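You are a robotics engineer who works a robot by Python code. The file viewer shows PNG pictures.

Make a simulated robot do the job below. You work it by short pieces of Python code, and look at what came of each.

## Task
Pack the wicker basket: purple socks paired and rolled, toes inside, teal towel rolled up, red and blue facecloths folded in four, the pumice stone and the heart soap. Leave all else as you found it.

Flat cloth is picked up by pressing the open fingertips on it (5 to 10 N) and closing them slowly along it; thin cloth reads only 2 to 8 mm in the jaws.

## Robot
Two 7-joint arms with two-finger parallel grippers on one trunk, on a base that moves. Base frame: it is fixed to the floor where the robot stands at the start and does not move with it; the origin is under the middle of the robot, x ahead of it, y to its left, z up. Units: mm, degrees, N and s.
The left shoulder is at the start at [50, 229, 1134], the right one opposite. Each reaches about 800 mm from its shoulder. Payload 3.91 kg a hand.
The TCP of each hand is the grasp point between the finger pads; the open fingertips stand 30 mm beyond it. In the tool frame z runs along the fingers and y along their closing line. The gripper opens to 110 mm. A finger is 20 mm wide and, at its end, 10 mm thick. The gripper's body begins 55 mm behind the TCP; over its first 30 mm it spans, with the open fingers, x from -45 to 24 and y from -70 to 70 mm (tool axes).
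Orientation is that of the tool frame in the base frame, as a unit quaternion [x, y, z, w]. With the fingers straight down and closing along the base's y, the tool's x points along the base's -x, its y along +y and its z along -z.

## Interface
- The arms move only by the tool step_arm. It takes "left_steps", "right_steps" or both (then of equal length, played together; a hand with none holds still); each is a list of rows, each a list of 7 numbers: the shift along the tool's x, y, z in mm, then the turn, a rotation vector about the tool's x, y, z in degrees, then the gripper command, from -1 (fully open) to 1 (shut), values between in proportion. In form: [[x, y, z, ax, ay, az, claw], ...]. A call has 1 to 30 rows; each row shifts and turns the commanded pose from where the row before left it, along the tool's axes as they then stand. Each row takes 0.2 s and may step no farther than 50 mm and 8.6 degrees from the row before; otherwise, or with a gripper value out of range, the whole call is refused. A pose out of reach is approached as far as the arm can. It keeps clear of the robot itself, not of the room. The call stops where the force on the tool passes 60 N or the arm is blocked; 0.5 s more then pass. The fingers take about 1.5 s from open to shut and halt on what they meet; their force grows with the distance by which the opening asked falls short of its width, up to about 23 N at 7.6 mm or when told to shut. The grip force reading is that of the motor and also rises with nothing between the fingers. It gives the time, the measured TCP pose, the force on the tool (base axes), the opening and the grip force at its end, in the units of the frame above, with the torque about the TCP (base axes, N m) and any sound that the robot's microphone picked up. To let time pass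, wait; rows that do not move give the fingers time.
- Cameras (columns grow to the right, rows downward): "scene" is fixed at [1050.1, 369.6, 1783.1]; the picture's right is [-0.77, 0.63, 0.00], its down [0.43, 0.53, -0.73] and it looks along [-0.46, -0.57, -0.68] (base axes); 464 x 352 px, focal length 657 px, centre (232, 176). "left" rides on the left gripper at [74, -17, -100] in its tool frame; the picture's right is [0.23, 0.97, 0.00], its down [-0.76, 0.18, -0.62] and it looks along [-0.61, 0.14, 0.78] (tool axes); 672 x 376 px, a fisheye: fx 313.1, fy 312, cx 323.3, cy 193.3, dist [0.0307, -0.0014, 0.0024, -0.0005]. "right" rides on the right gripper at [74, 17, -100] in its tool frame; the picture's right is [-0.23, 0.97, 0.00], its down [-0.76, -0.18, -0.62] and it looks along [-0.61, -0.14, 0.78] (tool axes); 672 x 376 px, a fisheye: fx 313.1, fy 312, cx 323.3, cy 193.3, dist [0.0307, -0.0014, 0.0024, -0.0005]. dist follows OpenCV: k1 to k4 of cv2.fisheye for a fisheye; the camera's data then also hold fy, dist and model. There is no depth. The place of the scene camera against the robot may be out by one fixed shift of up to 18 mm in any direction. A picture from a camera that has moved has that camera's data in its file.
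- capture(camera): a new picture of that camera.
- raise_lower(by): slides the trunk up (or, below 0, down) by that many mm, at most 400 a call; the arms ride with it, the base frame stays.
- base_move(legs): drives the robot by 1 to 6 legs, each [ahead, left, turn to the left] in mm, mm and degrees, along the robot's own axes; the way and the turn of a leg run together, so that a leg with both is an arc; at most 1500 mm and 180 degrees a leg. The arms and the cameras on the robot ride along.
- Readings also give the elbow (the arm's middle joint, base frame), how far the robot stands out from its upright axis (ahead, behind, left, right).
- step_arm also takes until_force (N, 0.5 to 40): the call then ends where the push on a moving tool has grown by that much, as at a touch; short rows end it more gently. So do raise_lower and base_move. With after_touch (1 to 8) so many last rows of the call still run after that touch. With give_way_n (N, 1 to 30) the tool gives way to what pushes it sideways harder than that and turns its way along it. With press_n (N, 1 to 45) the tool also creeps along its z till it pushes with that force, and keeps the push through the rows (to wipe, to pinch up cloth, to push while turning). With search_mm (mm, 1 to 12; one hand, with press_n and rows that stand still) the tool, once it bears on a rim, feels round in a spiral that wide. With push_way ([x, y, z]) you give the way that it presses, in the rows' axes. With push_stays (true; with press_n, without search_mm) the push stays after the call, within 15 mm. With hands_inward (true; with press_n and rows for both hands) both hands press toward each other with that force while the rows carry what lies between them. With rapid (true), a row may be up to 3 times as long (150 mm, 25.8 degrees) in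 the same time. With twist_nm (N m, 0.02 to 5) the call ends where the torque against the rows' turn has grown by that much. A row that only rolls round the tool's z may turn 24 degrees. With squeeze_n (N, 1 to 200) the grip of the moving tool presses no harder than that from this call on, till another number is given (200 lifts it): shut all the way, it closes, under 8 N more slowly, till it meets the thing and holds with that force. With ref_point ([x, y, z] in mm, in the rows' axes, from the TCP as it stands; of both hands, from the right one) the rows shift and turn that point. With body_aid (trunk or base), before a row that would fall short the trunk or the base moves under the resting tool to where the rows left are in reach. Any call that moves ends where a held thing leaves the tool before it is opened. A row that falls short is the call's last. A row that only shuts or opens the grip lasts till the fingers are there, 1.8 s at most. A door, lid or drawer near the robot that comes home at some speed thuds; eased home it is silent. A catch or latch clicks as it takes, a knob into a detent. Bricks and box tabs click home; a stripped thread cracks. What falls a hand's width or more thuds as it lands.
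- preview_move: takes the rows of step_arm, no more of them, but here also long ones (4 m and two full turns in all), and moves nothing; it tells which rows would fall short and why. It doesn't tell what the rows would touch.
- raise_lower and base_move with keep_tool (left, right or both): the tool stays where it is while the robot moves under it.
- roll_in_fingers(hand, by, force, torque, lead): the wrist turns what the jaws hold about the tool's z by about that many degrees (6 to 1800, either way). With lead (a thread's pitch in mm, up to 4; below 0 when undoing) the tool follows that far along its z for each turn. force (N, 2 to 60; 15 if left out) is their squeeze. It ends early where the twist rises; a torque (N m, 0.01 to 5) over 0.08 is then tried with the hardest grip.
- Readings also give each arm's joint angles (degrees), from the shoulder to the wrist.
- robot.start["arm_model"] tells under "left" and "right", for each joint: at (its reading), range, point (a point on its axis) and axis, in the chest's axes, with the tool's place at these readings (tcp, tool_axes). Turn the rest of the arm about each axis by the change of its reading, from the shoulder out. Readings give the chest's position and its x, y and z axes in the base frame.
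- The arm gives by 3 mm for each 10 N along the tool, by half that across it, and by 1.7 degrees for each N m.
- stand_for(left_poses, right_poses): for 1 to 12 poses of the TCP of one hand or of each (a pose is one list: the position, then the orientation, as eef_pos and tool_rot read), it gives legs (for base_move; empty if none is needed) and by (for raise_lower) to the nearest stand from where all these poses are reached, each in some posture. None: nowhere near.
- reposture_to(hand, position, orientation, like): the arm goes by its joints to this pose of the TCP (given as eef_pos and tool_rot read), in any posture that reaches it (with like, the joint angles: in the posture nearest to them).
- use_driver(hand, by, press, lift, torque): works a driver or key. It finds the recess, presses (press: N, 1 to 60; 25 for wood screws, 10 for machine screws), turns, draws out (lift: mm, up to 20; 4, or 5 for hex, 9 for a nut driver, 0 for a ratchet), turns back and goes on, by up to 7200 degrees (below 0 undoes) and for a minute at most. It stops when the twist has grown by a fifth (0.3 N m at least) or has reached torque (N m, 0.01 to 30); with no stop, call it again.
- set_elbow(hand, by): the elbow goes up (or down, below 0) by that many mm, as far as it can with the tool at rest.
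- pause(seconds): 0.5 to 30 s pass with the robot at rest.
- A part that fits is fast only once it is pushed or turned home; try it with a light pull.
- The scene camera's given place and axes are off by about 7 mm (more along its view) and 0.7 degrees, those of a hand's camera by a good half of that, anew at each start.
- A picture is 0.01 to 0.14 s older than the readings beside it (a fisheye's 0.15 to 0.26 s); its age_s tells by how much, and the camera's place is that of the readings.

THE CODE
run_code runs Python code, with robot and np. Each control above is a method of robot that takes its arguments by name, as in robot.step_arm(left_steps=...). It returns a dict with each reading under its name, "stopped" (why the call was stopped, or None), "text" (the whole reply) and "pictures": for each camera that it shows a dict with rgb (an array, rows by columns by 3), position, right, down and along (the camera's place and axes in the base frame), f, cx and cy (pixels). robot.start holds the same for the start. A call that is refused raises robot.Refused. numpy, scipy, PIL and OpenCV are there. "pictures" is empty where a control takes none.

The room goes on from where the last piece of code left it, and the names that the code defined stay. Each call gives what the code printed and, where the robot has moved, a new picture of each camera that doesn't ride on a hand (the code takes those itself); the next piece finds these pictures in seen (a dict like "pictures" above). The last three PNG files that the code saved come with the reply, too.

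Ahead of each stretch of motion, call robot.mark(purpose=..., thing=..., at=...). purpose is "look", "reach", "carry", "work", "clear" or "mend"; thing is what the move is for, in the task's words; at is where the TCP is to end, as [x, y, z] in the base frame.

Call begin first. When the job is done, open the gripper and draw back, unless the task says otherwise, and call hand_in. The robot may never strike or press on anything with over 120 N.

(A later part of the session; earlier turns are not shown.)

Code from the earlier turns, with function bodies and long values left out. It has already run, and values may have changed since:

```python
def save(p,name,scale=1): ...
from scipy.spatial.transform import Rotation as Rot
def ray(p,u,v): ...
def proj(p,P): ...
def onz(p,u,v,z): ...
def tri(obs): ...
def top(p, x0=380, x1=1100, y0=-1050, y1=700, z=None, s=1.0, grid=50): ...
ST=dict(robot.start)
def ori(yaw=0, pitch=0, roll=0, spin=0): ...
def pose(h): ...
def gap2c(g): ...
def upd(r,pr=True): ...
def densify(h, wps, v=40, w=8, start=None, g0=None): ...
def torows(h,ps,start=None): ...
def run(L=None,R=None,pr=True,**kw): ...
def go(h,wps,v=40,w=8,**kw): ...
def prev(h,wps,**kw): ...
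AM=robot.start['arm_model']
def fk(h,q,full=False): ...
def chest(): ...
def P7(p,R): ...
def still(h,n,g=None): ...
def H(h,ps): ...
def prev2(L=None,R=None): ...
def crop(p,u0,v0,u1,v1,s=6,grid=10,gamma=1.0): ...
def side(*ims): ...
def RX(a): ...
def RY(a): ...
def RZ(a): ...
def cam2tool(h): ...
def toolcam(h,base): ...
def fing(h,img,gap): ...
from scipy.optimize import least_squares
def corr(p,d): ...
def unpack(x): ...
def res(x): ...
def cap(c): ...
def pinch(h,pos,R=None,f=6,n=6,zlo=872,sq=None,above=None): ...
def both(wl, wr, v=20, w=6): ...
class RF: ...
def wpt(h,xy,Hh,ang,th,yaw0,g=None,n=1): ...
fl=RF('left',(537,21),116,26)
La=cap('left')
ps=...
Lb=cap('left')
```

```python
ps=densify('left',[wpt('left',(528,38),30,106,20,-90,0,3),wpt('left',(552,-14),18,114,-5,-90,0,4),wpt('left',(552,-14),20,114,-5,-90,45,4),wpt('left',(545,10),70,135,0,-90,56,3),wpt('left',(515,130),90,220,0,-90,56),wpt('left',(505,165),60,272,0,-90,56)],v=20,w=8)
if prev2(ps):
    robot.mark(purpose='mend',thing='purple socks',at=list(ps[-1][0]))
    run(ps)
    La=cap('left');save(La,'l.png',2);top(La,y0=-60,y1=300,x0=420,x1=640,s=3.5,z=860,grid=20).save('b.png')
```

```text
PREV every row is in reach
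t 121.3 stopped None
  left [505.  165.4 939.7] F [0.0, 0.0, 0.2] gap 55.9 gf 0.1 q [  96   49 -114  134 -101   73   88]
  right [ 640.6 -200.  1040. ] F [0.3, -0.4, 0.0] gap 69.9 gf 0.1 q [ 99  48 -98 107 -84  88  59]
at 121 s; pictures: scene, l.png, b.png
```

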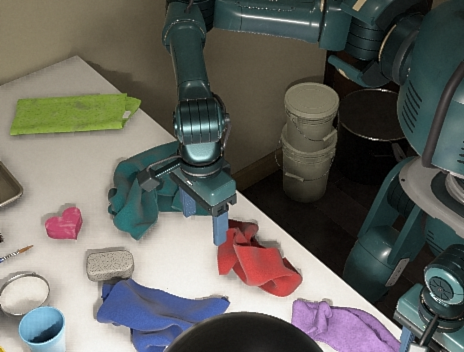

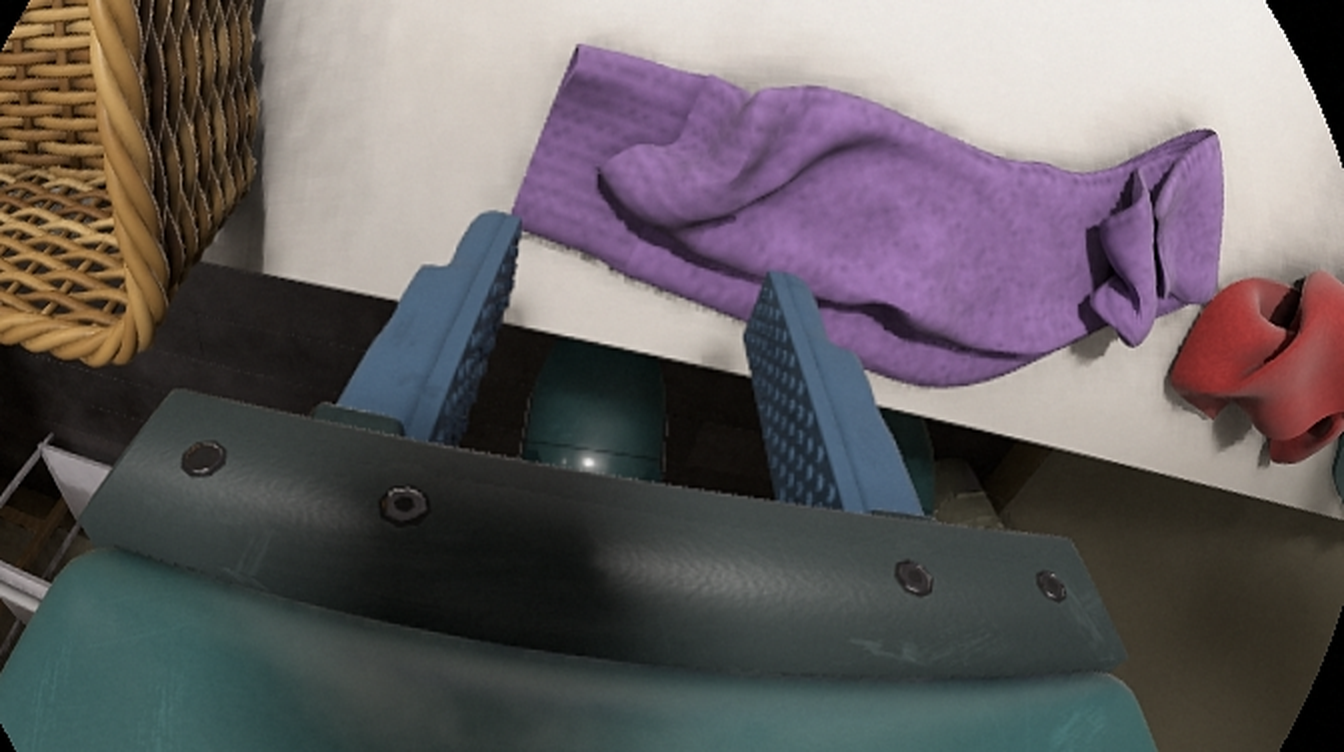

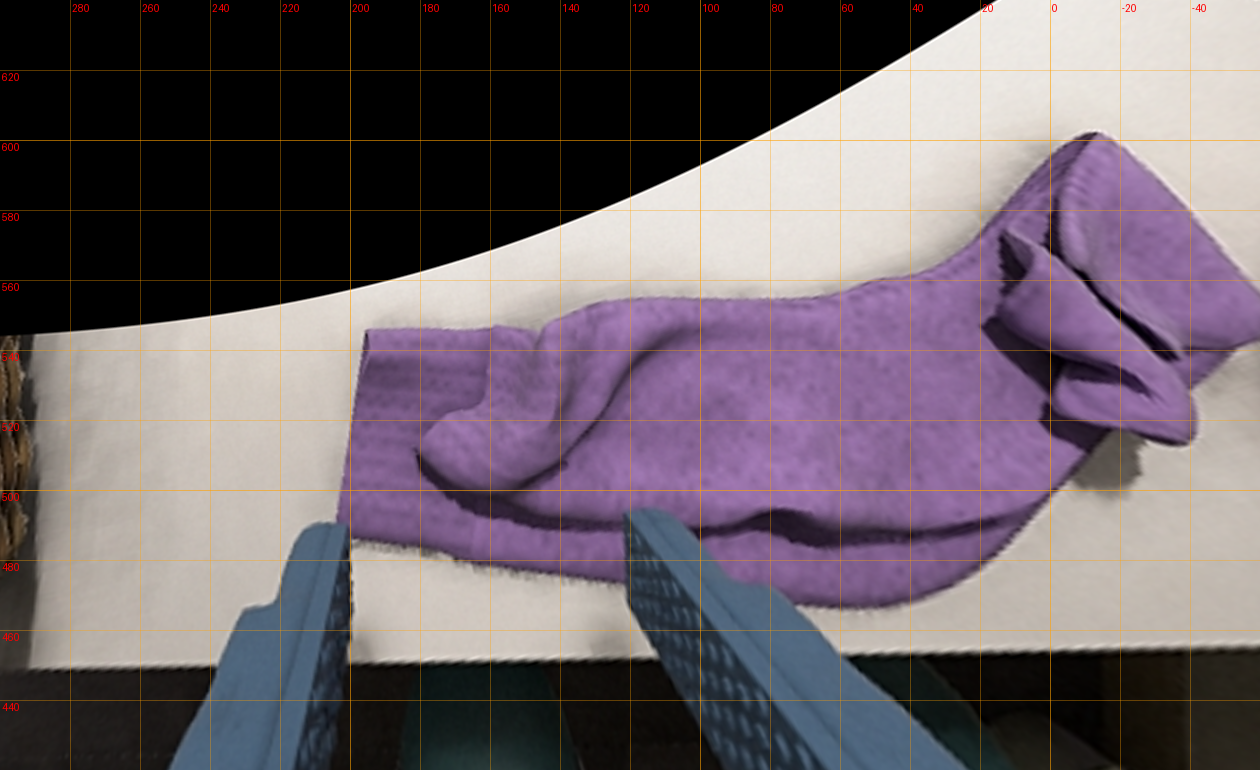

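```python
fl=RF('left',(518,199),-90,180)
robot.mark(purpose='reach',thing='purple socks',at=list(fl.wp(32,2,-3)[0]))
go('left',[fl.wp(32,22,-3,74,3)],v=15,pr=False)
go('left',[fl.wp(32,-6,-3,74)],v=5,until_force=3,pr=False);print(fl.now())
S,Hh,th,_=fl.now()
r=go('left',[fl.wp(S+26,Hh-0.5,-4,14,10),fl.wp(S+29,Hh-0.5,-4,0,1),(None,None,0,3)],press_n=6,squeeze_n=18);print(fl.now())
La=cap('left');save(La,'l.png',2)
# arm model for planning
def ik(h,p,R,q0,elbow=None,c=None):
    c0,C=chest();c0=c0 if c is None else np.array(c);pc=C.T@(np.array(p)-c0);Rc=C.T@R.as_matrix()
    lo,hi=np.array(AM[h]['range']).T
    def f(q):
        P,M,pts=fk(h,q,True);r=[*(P-pc),*(200*Rot.from_matrix(M@Rc.T).as_rotvec()),*(0.01*(q-np.array(q0)))]
        if elbow is not None: r.append(0.1*(pts[3][2]+c0[2]-elbow))
        return r
    s=least_squares(f,np.clip(q0,lo+1,hi-1),bounds=(lo,hi));P,M,pts=fk(h,s.x,True)
    return s.x.round(),round(float(np.linalg.norm(s.fun[:6])),1),(C@pts[3]+c0).round()
for a in(90,70,55):
    Rm=RZ(a-90)*RX(90)*ori(90)
    for q7 in(-160,160):
        print(a,ik('right',(610,20,990),Rm,[90,50,-90,110,-60,30,q7],elbow=1120))
print(ik('left',(610,40,1225),ori(70),ST['left_joint angles']))
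```

```text
[32.1  2.  -3.1 -0.1]
t 127.0 stopped None
  left [518.5 140.3 883. ] F [-0.6, 1.2, 5.8] gap 6.9 gf 18.7 q [  87   44 -116  126 -109   65   87]
  right [ 640.4 -200.  1040.1] F [0.1, -0.4, -0.2] gap 69.9 gf 0.1 q [ 99  48 -98 107 -84  88  59]
[60.8  2.6 -4.   0.4]
90 (array([  71.,   39., -106.,   99., -158.,  -34., -138.]), 0.0, array([ 484., -409., 1121.]))
90 (array([  70.,   39., -105.,   99.,   21.,   33.,   42.]), 0.0, array([ 483., -410., 1119.]))
70 (array([  49.,   43.,  -84.,  111., -134.,  -10., -172.]), 1.9, array([ 427., -428., 1054.]))
70 (array([  70.,   41., -110.,  111.,  -98.,  -25.,  161.]), 0.0, array([ 475., -420., 1120.]))
55 (array([  18.,   34.,  -53.,  118., -164.,   10., -162.]), 2.8, array([ 339., -388.,  959.]))
55 (array([  71.,   38., -116.,  118.,  -62.,  -42.,  127.]), 0.0, array([ 486., -406., 1120.]))
(array([109.,  19., -77.,  91., -70., 108., -33.]), 0.0, array([ 529.,  311., 1314.]))
at 127 s; pictures: scene, l.png
```

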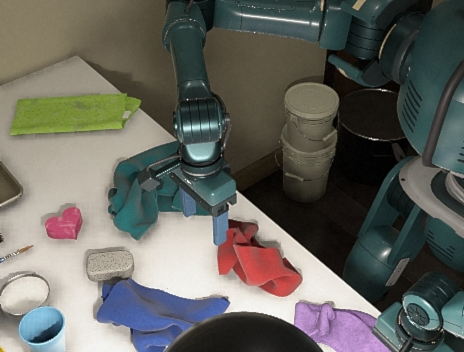

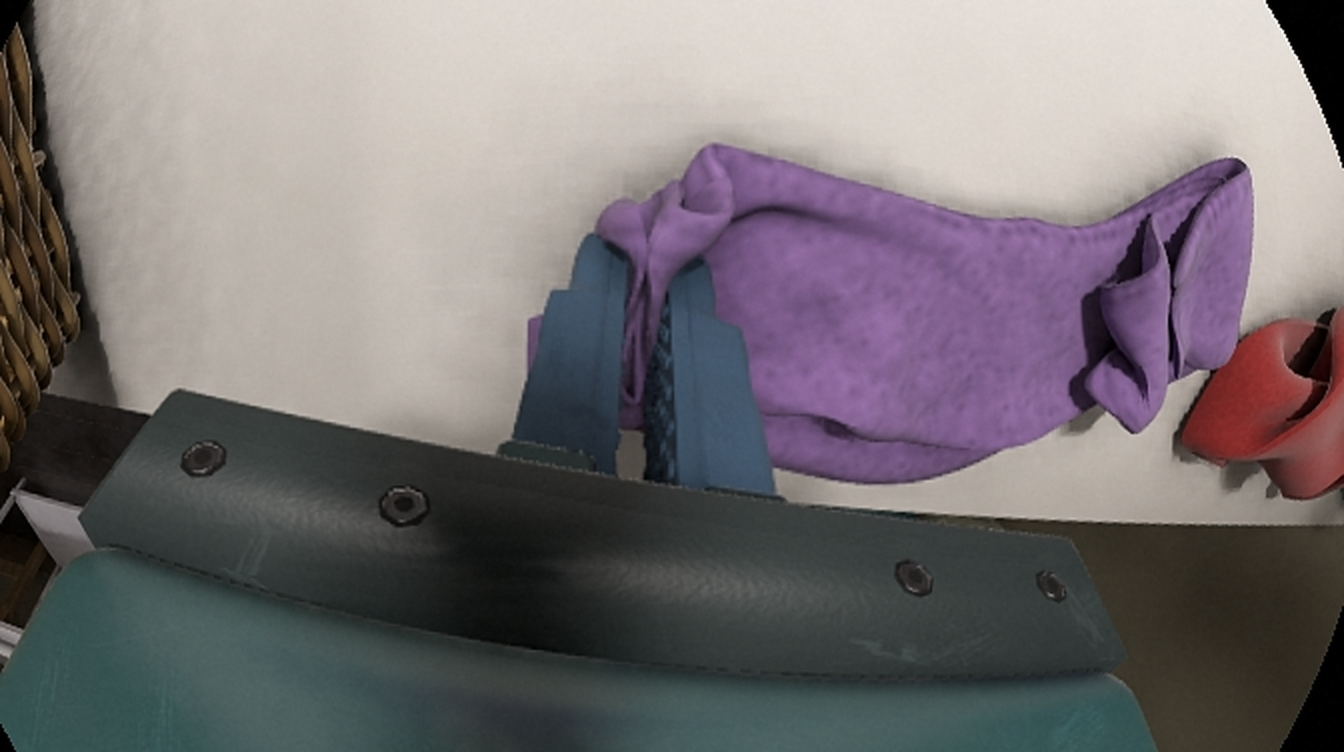

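```python
pl_=densify('left',[((530,110,950),ori(178),None),((580,40,1090),ori(165),None),((610,40,1170),ori(140),None),((620,70,1205),ori(105),None)],v=25,w=6)
def mand(az,roll,el=0):
    # tool z horizontal at azimuth az (el: raised); roll 0: camera on top
    return RZ(az-90)*RX(90+el)*ori(-90)*Rot.from_euler('z',roll,degrees=True)
for az in (105,95,115):
  for ro in (0,-30):
    pr_=densify('right',[((650,-200,1040),RX(35)*ori(-130),70),((660,-110,990),mand(az,ro),70)],v=30,w=8)
    print(az,ro,len(pr_),len(pl_))
    rows=torows('right',pr_)
    for tot in (330,400,500):
        k=int(np.ceil(tot/120));idx=list(range(1,len(pr_),2))+[len(pr_)-1]
        rr=torows('right',[pr_[i] for i in sorted(set(idx))])+[[0,0,0,0,0,tot/k,0]]*k
        print('  ',tot,robot.preview_move(right_steps=rr)['text'][:170])
```

```text
105 0 18 21
   330 right hand would fall short: row 12 (row 12: joint 3, 7 at its end (1 is at the shoulder); short by 1.0 mm and 16.0 degrees; another posture of the arm reaches the last p
   400 right hand would fall short: row 13 (row 13: joint 3, 7 at its end (1 is at the shoulder); short by 2.0 mm and 86.0 degrees; another posture of the arm reaches the last p
   500 right hand would fall short: row 13, 14 (row 13: joint 3, 7 at its end (1 is at the shoulder); short by 2.0 mm and 86.0 degrees; another posture of the arm reaches the la
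105 -30 20 21
   330 every row is in reach
   400 right hand would fall short: row 14 (row 14: joint 3, 7 at its end (1 is at the shoulder); short by 1.0 mm and 57.0 degrees; another posture of the arm reaches the last p
   500 right hand would fall short: row 14, 15 (row 14: joint 3, 7 at its end (1 is at the shoulder); short by 1.0 mm and 57.0 degrees; another posture of the arm reaches the la
95 0 17 21
   330 right hand would fall short: row 12 (row 12: joint 3, 7 at its end (1 is at the shoulder); short by 1.0 mm and 11.0 degrees; another posture of the arm reaches the last p
   400 right hand would fall short: row 13 (row 13: joint 3, 7 at its end (1 is at the shoulder); short by 1.0 mm and 82.0 degrees; another posture of the arm reaches the last p
   500 right hand would fall short: row 13, 14 (row 13: joint 3, 7 at its end (1 is at the shoulder); short by 1.0 mm and 82.0 degrees; another posture of the arm reaches the la
95 -30 20 21
   330 every row is in reach
   400 right hand would fall short: row 14 (row 14: joint 3, 7 at its end (1 is at the shoulder); short by 2.0 mm and 52.0 degrees; another posture of the arm reaches the last p
   500 right hand would fall short: row 14, 15 (row 14: joint 3, 7 at its end (1 is at the shoulder); short by 2.0 mm and 52.0 degrees; another posture of the arm reaches the la
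115 0 18 21
   330 right hand would fall short: row 12 (row 12: joint 3, 7 at its end (1 is at the shoulder); short by 2.0 mm and 21.0 degrees; another posture of the arm reaches the last p
   400 right hand would fall short: row 13 (row 13: joint 3, 7 at its end (1 is at the shoulder); short by 1.0 mm and 90.0 degrees; another posture of the arm reaches the last p
   500 right hand would fall short: row 13, 14 (row 13: joint 3, 7 at its end (1 is at the shoulder); short by 1.0 mm and 90.0 degrees; another posture of the arm reaches the la
115 -30 21 21
   330 every row is in reach
   400 right hand would fall short: row 15 (row 15: joint 3, 7 at its end (1 is at the shoulder); short by 2.0 mm and 61.0 degrees; another posture of the arm reaches the last p
   500 right hand would fall short: row 15, 16 (row 15: joint 3, 7 at its end (1 is at the shoulder); short by 2.0 mm and 61.0 degrees; another posture of the arm reaches the la
at 127 s; pictures: scene
```

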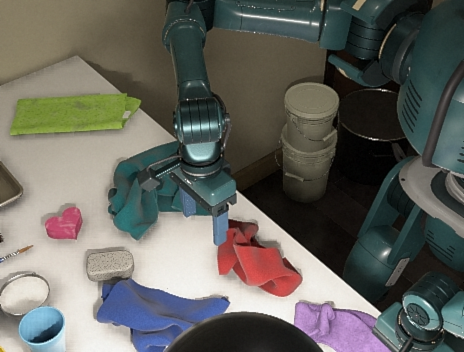

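```python
pl_=densify('left',[((530,110,950),ori(178),None),((580,40,1090),ori(165),None),((610,40,1170),ori(140),None),((620,70,1225),ori(100),None)],v=25,w=6)
pr_=densify('right',[((650,-200,1050),RX(35)*ori(-130),70),((645,-90,1015),mand(100,-25),70)],v=30,w=7)
if prev2(pl_,pr_):
    robot.mark(purpose='carry',thing='purple socks',at=[620,70,1225])
    run(pl_,pr_);print(ST['right_elbow'])
    La=cap('left');Ra=cap('right');save(La,'l.png',2);save(Ra,'r.png',2)
```

```text
PREV every row is in reach
t 131.9 stopped None
  left [ 620.4   69.6 1223. ] F [-0.1, 0.1, -0.1] gap 6.7 gf 18.4 q [117  24 -88  92 -64 102 -10]
  right [ 645.1  -90.  1014.6] F [-0.3, -1.6, -1.1] gap 69.9 gf 0.1 q [  46   44  -59   85  -28   66 -121]
[422.9, -431.0, 1052.0]
at 132 s; pictures: scene, l.png, r.png
```

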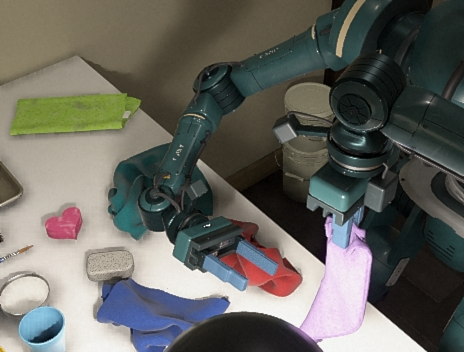

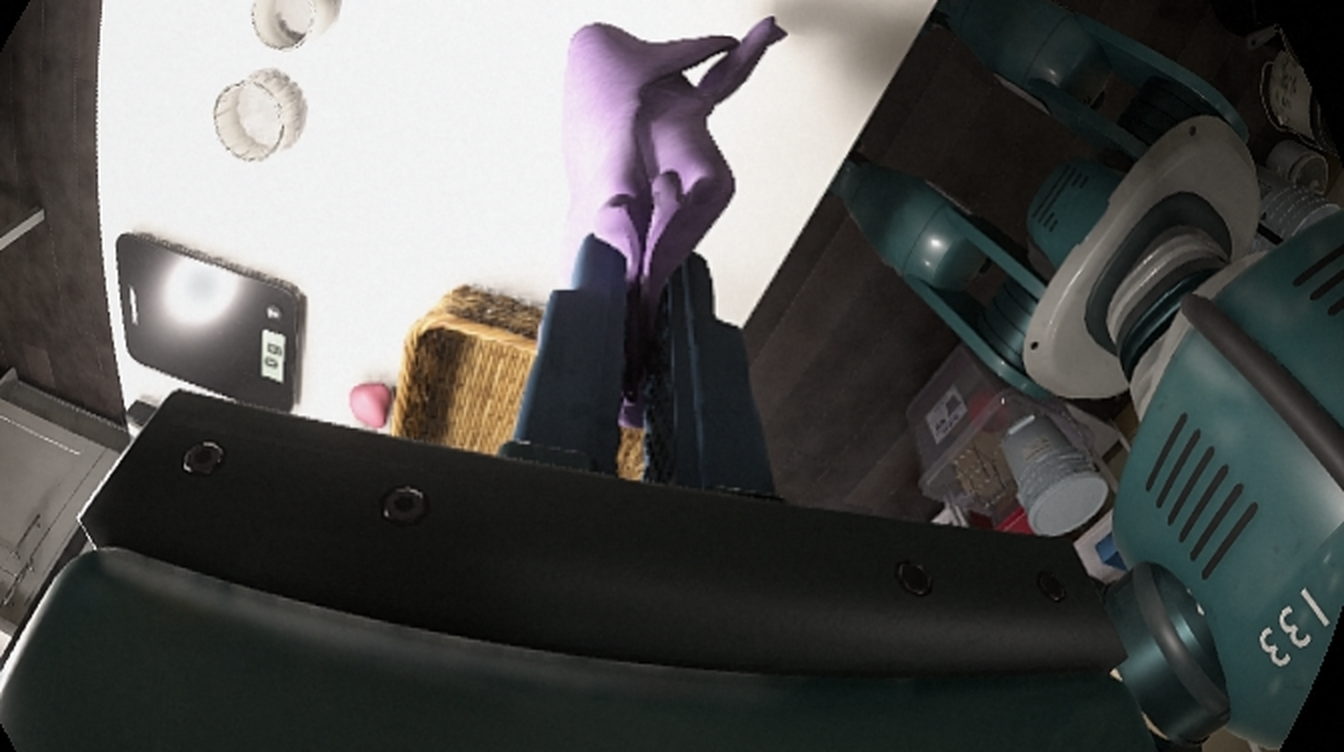

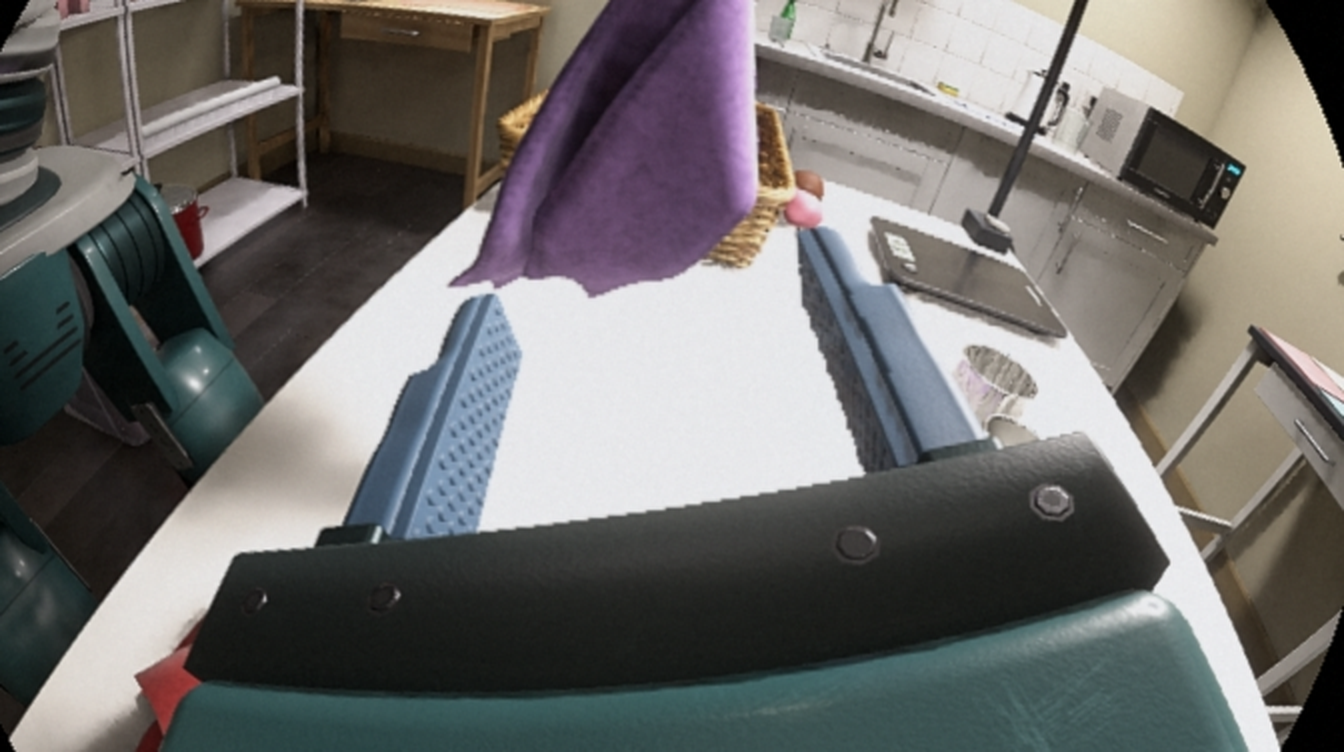

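```python
side(crop(La,270,0,410,120,5,10),crop(Ra,210,0,400,160,4,10,gamma=.7)).save('a.png')
for nm,a,b in[('lower outer horn?',(368,20),(263,138)),('x',(368,20),(295,148)),('shoulder',(292,15),(376,103)),('upper horn',(392,16),(225,143)),('upper horn',(386,8),(225,143)),('inner horn',(335,21),(295,148))]:
    print(nm,tri([(La,*a),(Ra,*b)]))
```

```text
lower outer horn? (array([585.7,  27.5, 959.2]), [2.1, 2.1])
x (array([599.4,  28.7, 958.4]), [11.7, 11.7])
shoulder (array([ 663.6,   49.2, 1005.3]), [0.3, 0.3])
upper horn (array([561.4,  10.8, 955.8]), [3.9, 3.9])
upper horn (array([568.6,   4.4, 960.3]), [7.8, 7.8])
inner horn (array([613.9,  44.7, 947.7]), [5.5, 5.5])
at 132 s; pictures: a.png
```

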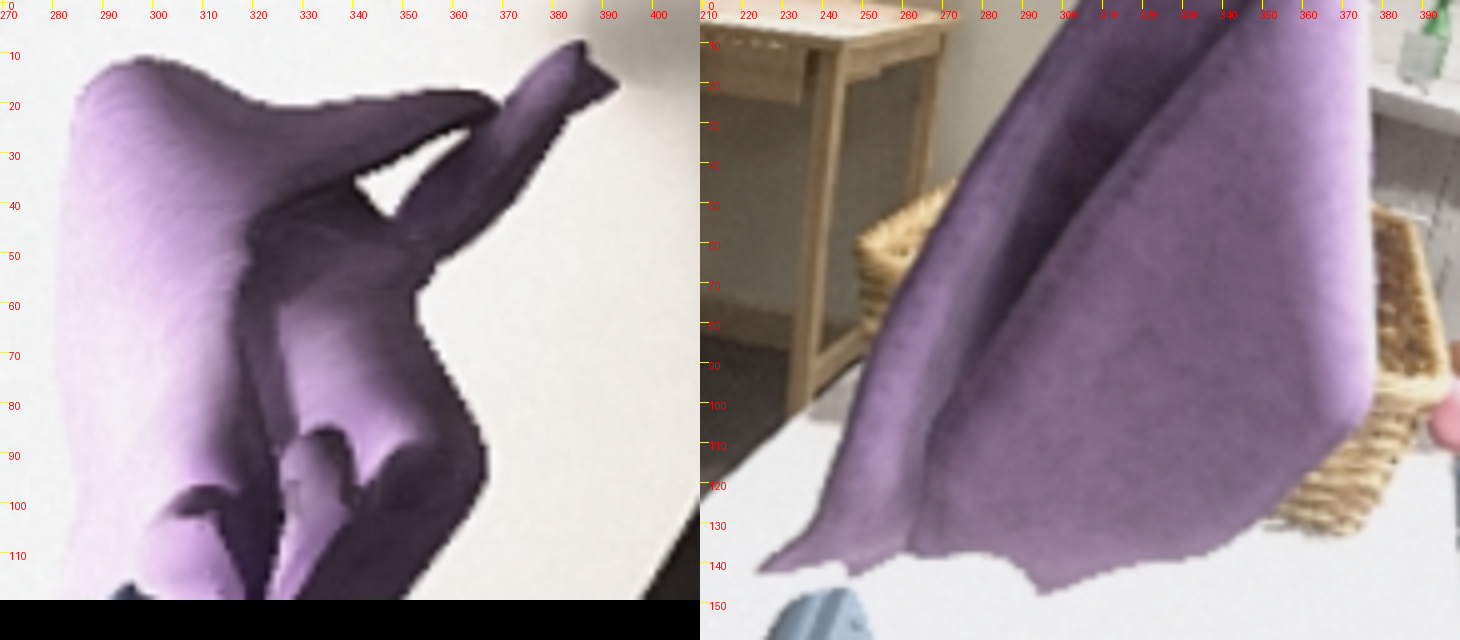

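```python
pl_=densify('left',[((615,70,1228),ori(163),None)],v=25,w=5)
pr_=densify('right',[((640,-70,990),mand(95,-25),60,len(pl_))],v=30,w=7)
if prev2(pl_,pr_):
    robot.mark(purpose='reach',thing='purple socks',at=[636,10,980])
    run(pl_+[pl_[-1]]*3,pr_);print(ST['right_elbow'])
    La=cap('left');Ra=cap('right');side(crop(La,240,0,410,130,4,10),crop(Ra,210,0,430,200,4,10,gamma=.7)).save('a.png')
```

```text
PREV every row is in reach
t 138.0 stopped None
  left [ 615.    70.  1228.3] F [0.0, 0.0, -0.2] gap 6.4 gf 18.6 q [125  24 -97  92 -58  97  51]
  right [640.2 -69.7 990.6] F [-0.1, -1.7, -0.8] gap 61.0 gf 0.0 q [  41   43  -59   89  -29   57 -123]
[411.9, -428.0, 1036.9]
at 138 s; pictures: scene, a.png
```

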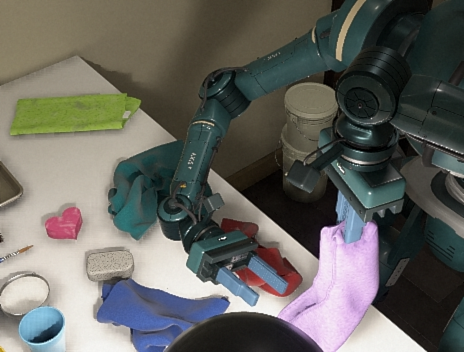

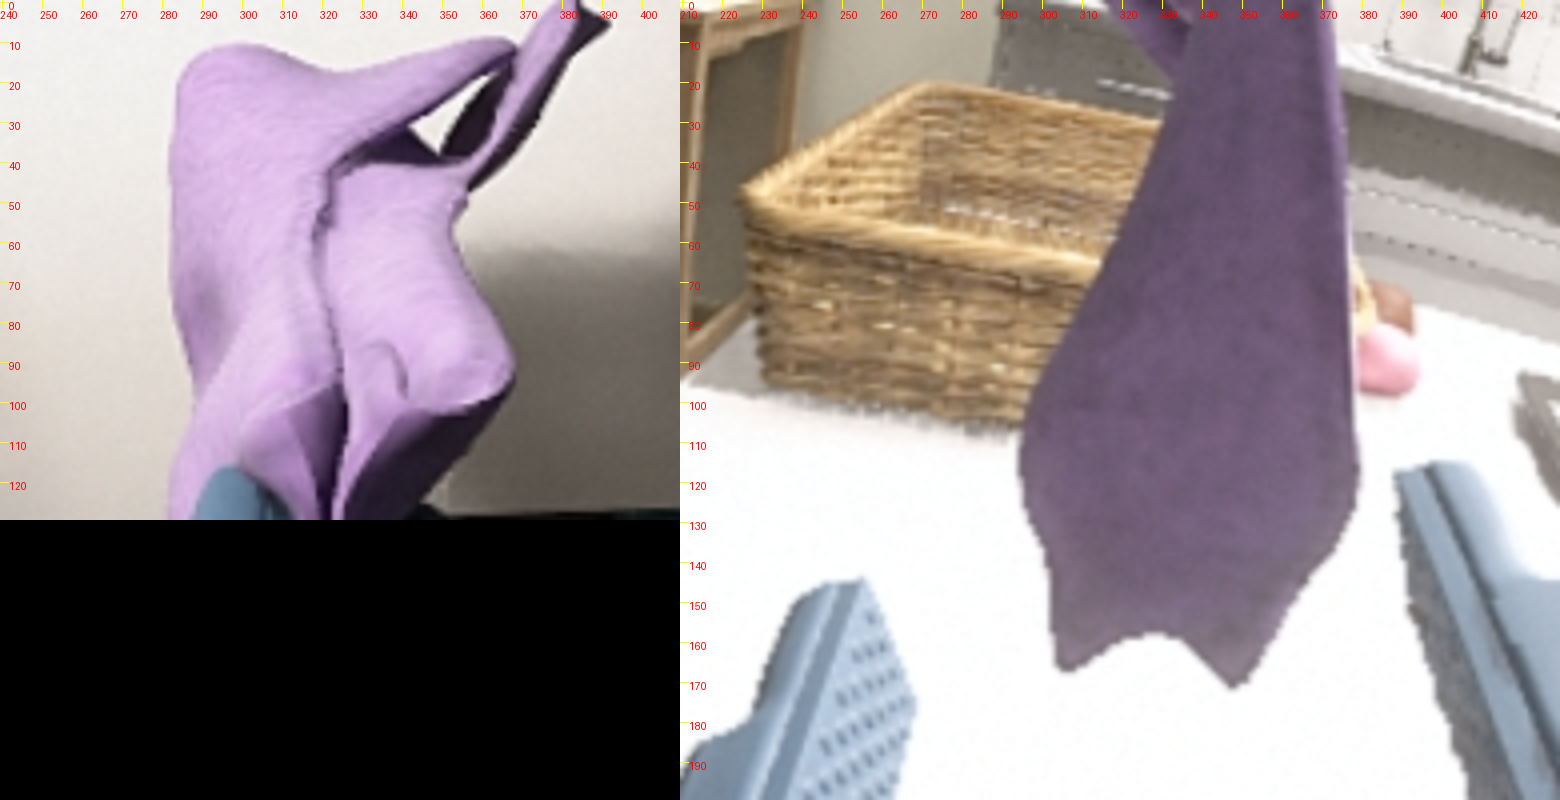

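```python
Sc=cap('scene')
save(Ra,'r.png',2);save(La,'l.png',2);crop(Sc,230,180,400,352,6,10,gamma=1.4).save('a.png')
for b in[(305,167),(348,171),(294,115),(378,118)]:
    for a in[(392,6),(384,0),(366,12),(292,15)]:
        X,e=tri([(La,*a),(Ra,*b)])
        if e[0]<6:print(b,a,X,e)
```

```text
(348, 171) (392, 6) [655.6  -5.2 958.8] [0.8, 0.8]
(348, 171) (384, 0) [659.4   3.2 953. ] [1.8, 1.8]
(378, 118) (392, 6) [661.2   1.  995.7] [3.5, 3.5]
(378, 118) (384, 0) [664.9   8.9 992.2] [1.3, 1.3]
at 141 s; pictures: r.png, l.png, a.png
```

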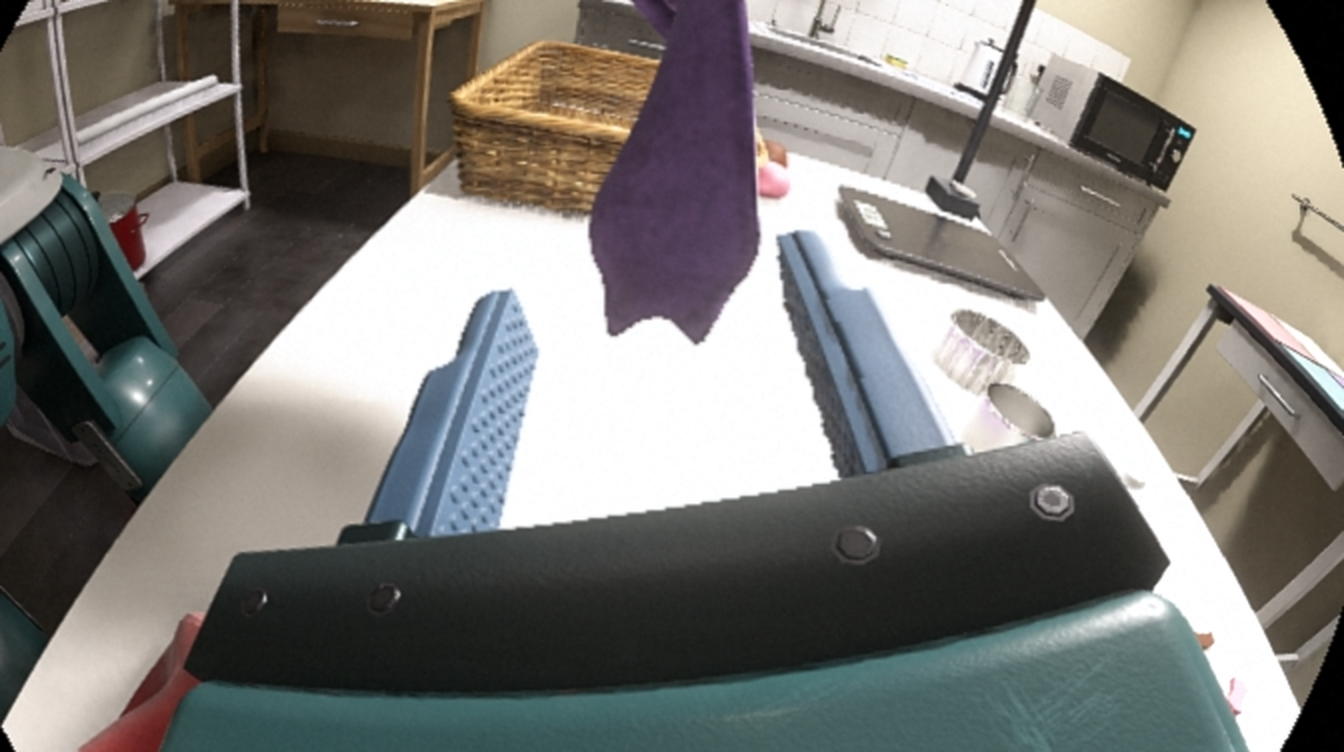

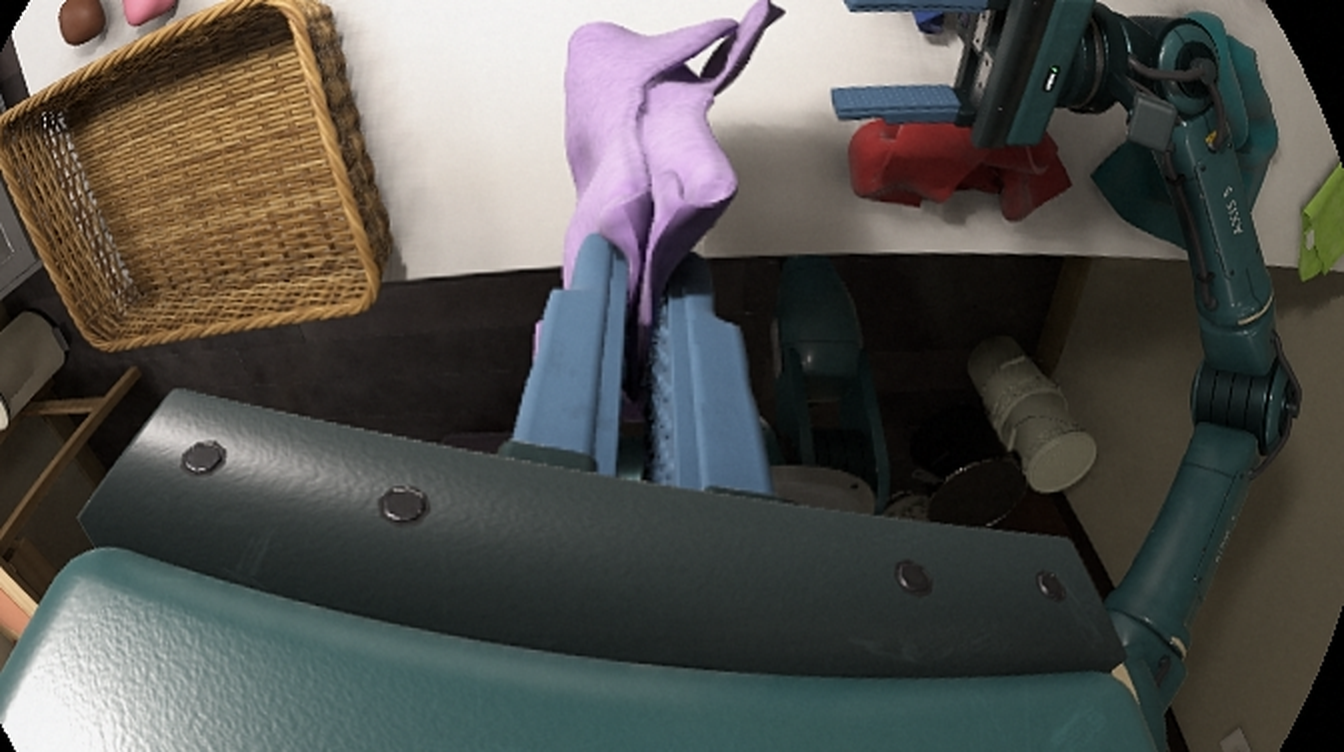

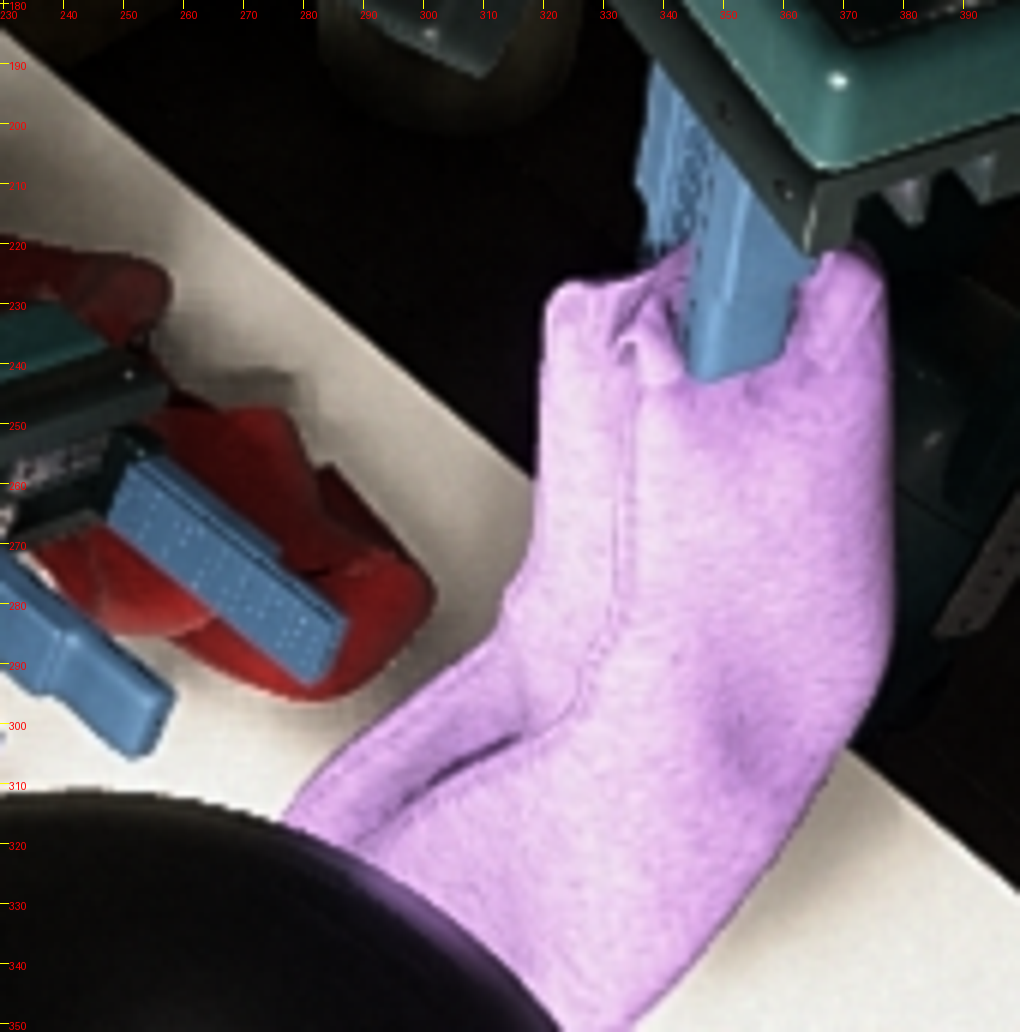

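```python
pl_=densify('left',[((615,70,1228),ori(142),None,5)],v=25,w=5)
pr_=densify('right',[((627,-45,997),mand(95,0,-20),64,len(pl_))],v=30,w=7)
if prev2(pl_,pr_):
    run(pl_+[pl_[-1]]*2,pr_);print(ST['right_elbow'])
    La=cap('left');Ra=cap('right');side(crop(La,240,0,460,130,3,10),crop(Ra,210,0,430,220,4,10,gamma=.7)).save('a.png')
```

```text
PREV every row is in reach
t 143.4 stopped None
  left [ 615.    69.8 1227.6] F [0.0, -0.1, -0.1] gap 6.4 gf 18.7 q [122  25 -93  93 -61  98  32]
  right [627.2 -45.  996.2] F [-0.2, -1.1, -0.8] gap 63.9 gf 0.0 q [ 61  48 -79 100 -43  43 -79]
[444.1, -445.1, 1106.0]
at 144 s; pictures: scene, a.png
```

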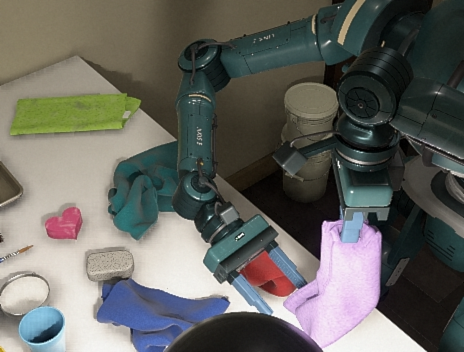

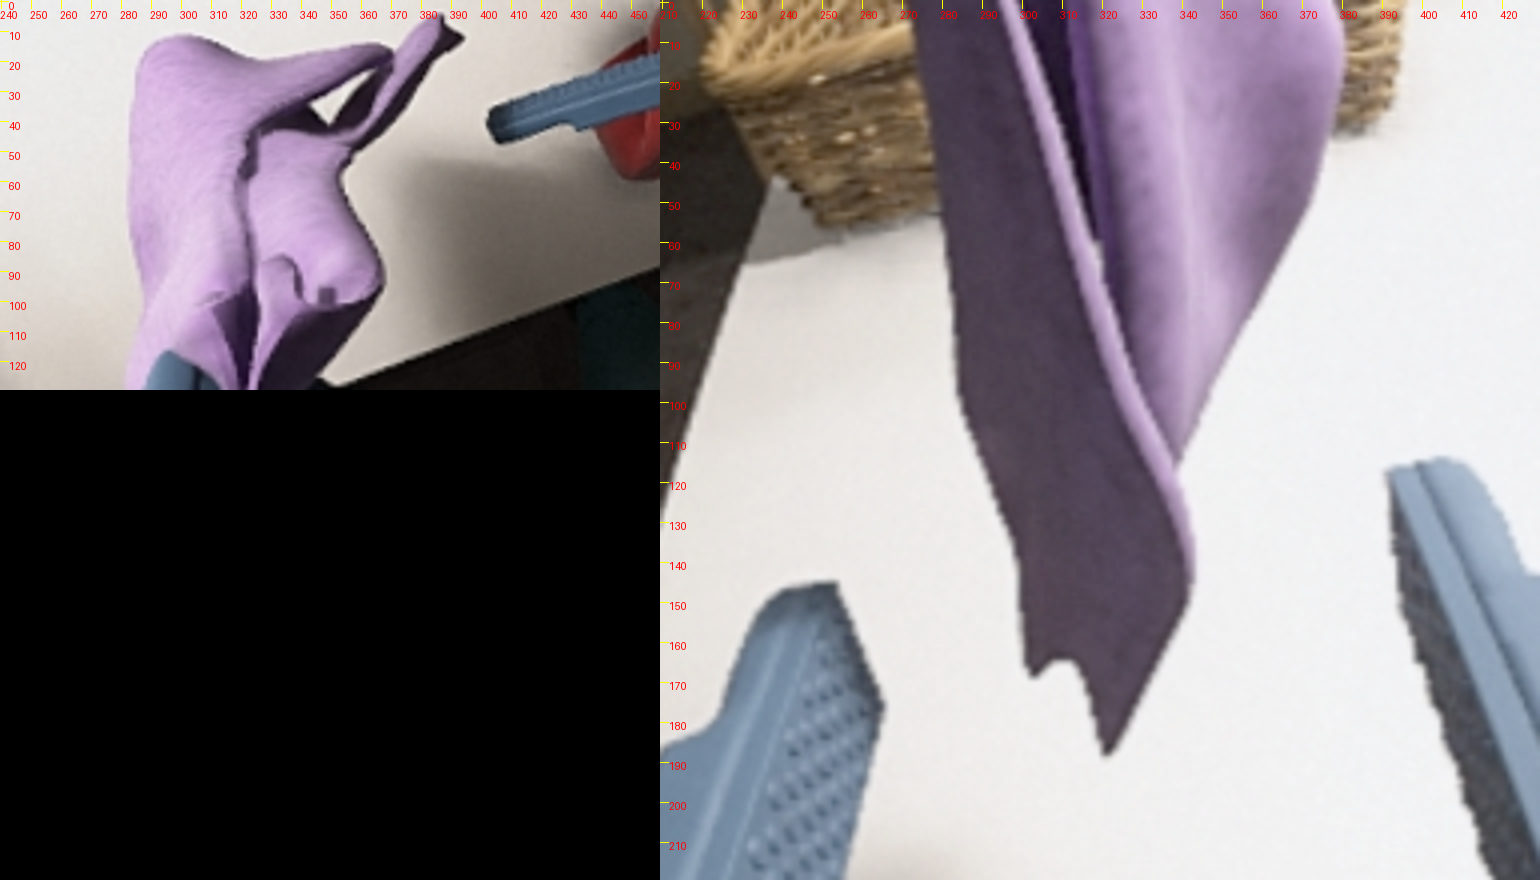

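```python
for b in[(321,188),(303,168),(343,140)]:
    for a in[(392,12),(385,4),(367,17),(352,45)]:
        X,e=tri([(La,*a),(Ra,*b)])
        if e[0]<6:print(b,a,X,e)
Sc=cap('scene');crop(Sc,230,200,400,352,6,10,gamma=1.4).save('a.png')
for P in[(622,0,957),(612,25,955),(616,16,962),(627,43,952)]: print(P,proj(Ra,np.array(P)).round(),proj(La,np.array(P)).round(),proj(Sc,np.array(P)).round())
```

```text
(321, 188) (392, 12) [616.3 -14.6 948.2] [1.8, 1.8]
(303, 168) (392, 12) [615.1 -12.9 967.6] [5.9, 5.9]
(303, 168) (352, 45) [585.7  44.5 890.2] [0.9, 0.9]
(343, 140) (392, 12) [628.2  -9.6 982.4] [4.9, 4.9]
(343, 140) (385, 4) [633.   -6.4 978. ] [0.4, 0.4]
(343, 140) (367, 17) [626.4  15.1 953.6] [2.6, 2.6]
(622, 0, 957) [331. 157.] [380.  14.] [299. 321.]
(612, 25, 955) [316. 130.] [363.  30.] [315. 329.]
(616, 16, 962) [319. 132.] [370.  24.] [310. 324.]
(627, 43, 952) [339. 110.] [343.  24.] [317. 344.]
at 146 s; pictures: a.png
```

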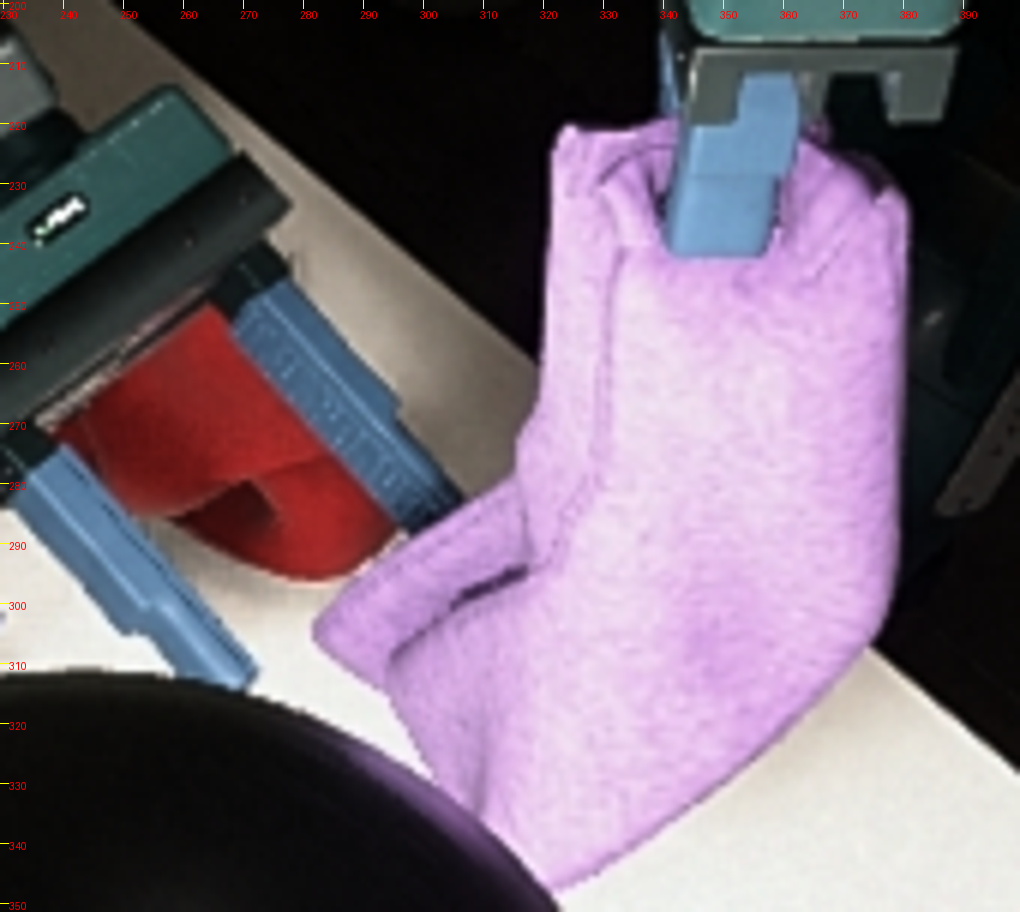

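```python
robot.mark(purpose='reach',thing='purple socks',at=[622,13,979])
go('right',[((622,13,979),None,56,4),(None,None,22,4)],v=20)
Ra=cap('right');La=cap('left');Sc=cap('scene')
side(crop(Ra,230,0,430,260,3,10,gamma=.7),crop(La,280,0,460,100,3,10),crop(Sc,260,270,360,352,4,10,gamma=1.3)).save('a.png')
```

```text
t 149.3 stopped None
  left [ 615.    69.9 1227.6] F [-0.1, 0.0, 0.0] gap 6.4 gf 18.5 q [122  25 -93  93 -61  98  32]
  right [621.6  13.2 979.2] F [-0.3, -1.3, -0.5] gap 21.2 gf 0.0 q [ 61  39 -82  99 -48  36 -75]
at 149 s; pictures: scene, a.png
```

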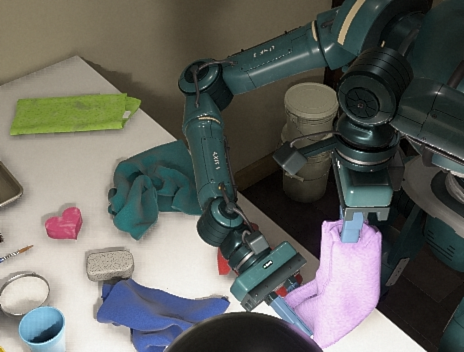

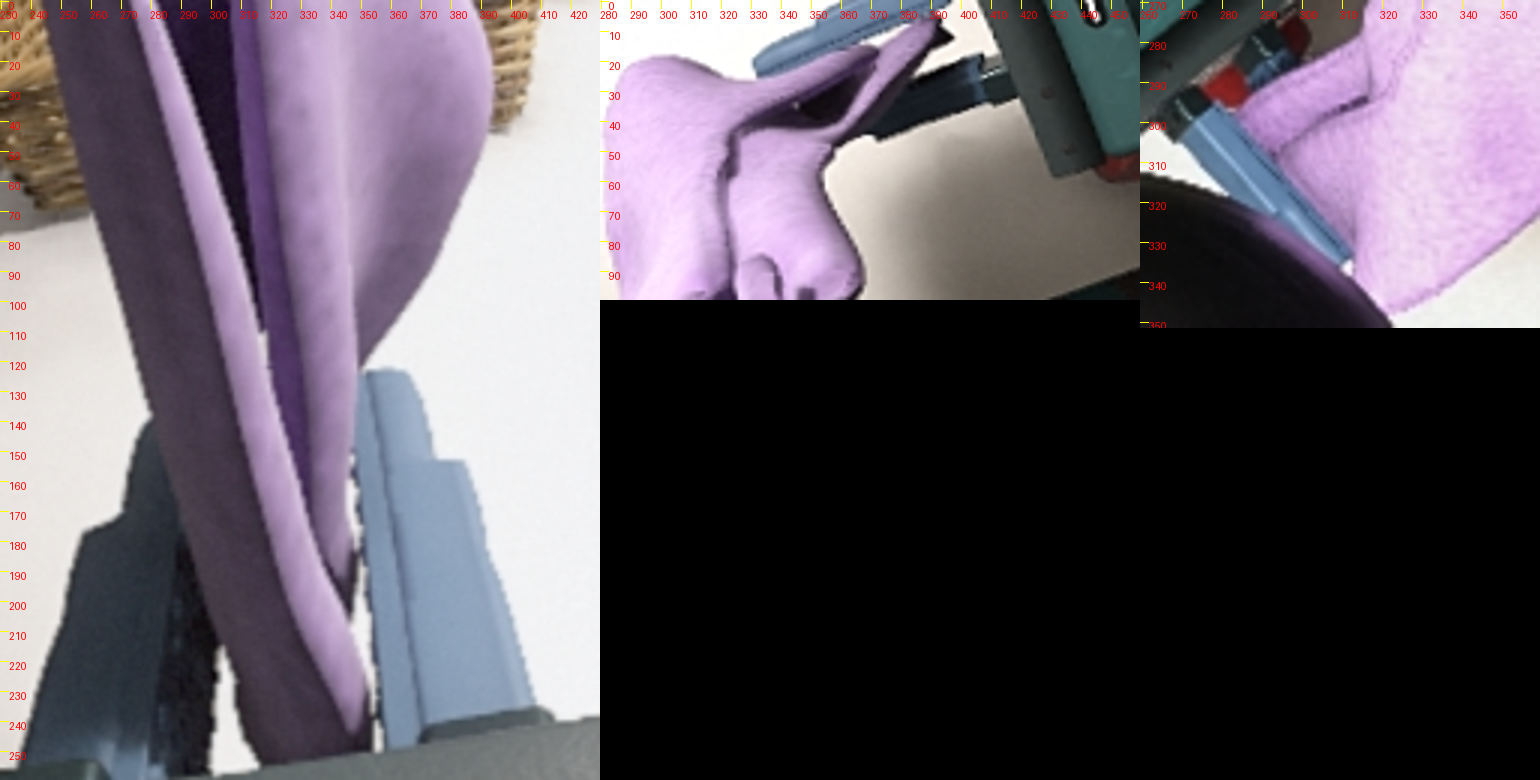

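```python
robot.mark(purpose='work',thing='purple socks',at=[615,72,1025])
go('right',[(None,None,0,1),(None,None,0,3)],squeeze_n=18)
def mw(phi,el,y,z,x=618,az=93): return ((x,y,z),mand(az,phi,el),0)
wr=[mw(40,-10,42,984),mw(90,-2,66,993),mw(135,0,72,1008),mw(180,0,72,1023)]
wl=[((615,70,1227),ori(128),None),((620,70,1227),ori(112),None),((628,68,1227),ori(102),None),((632,68,1227),ori(97),None)]
pl_,pr_=both(wl,wr,v=20,w=8)
if prev2(pl_,pr_):
    run(pl_,pr_);print(ST['right_elbow'])
    Ra=cap('right');La=cap('left');Sc=cap('scene')
    side(crop(Ra,200,0,450,260,3,10,gamma=.7),crop(Sc,240,200,400,352,5,10,gamma=1.3)).save('a.png');save(La,'l.png',2)
```

```text
t 150.9 stopped None
  left [ 615.    69.8 1227.6] F [-0.3, 0.0, -0.1] gap 6.4 gf 18.6 q [122  25 -93  93 -61  98  32]
  right [621.6  13.2 979.2] F [-0.4, -1.4, -0.4] gap 3.9 gf 22.9 q [ 61  39 -82  99 -48  36 -75]
PREV every row is in reach
t 156.4 stopped None
  left [ 632.    68.6 1226.4] F [-0.2, 0.0, -0.3] gap 6.4 gf 18.1 q [117  23 -88  88 -65 103 -14]
  right [ 618.1   72.  1022.3] F [-0.5, -1.7, -0.6] gap 4.1 gf 23.1 q [  74   31 -104   96   22   31   48]
[511.2, -373.1, 1129.8]
at 156 s; pictures: scene, a.png, l.png
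```

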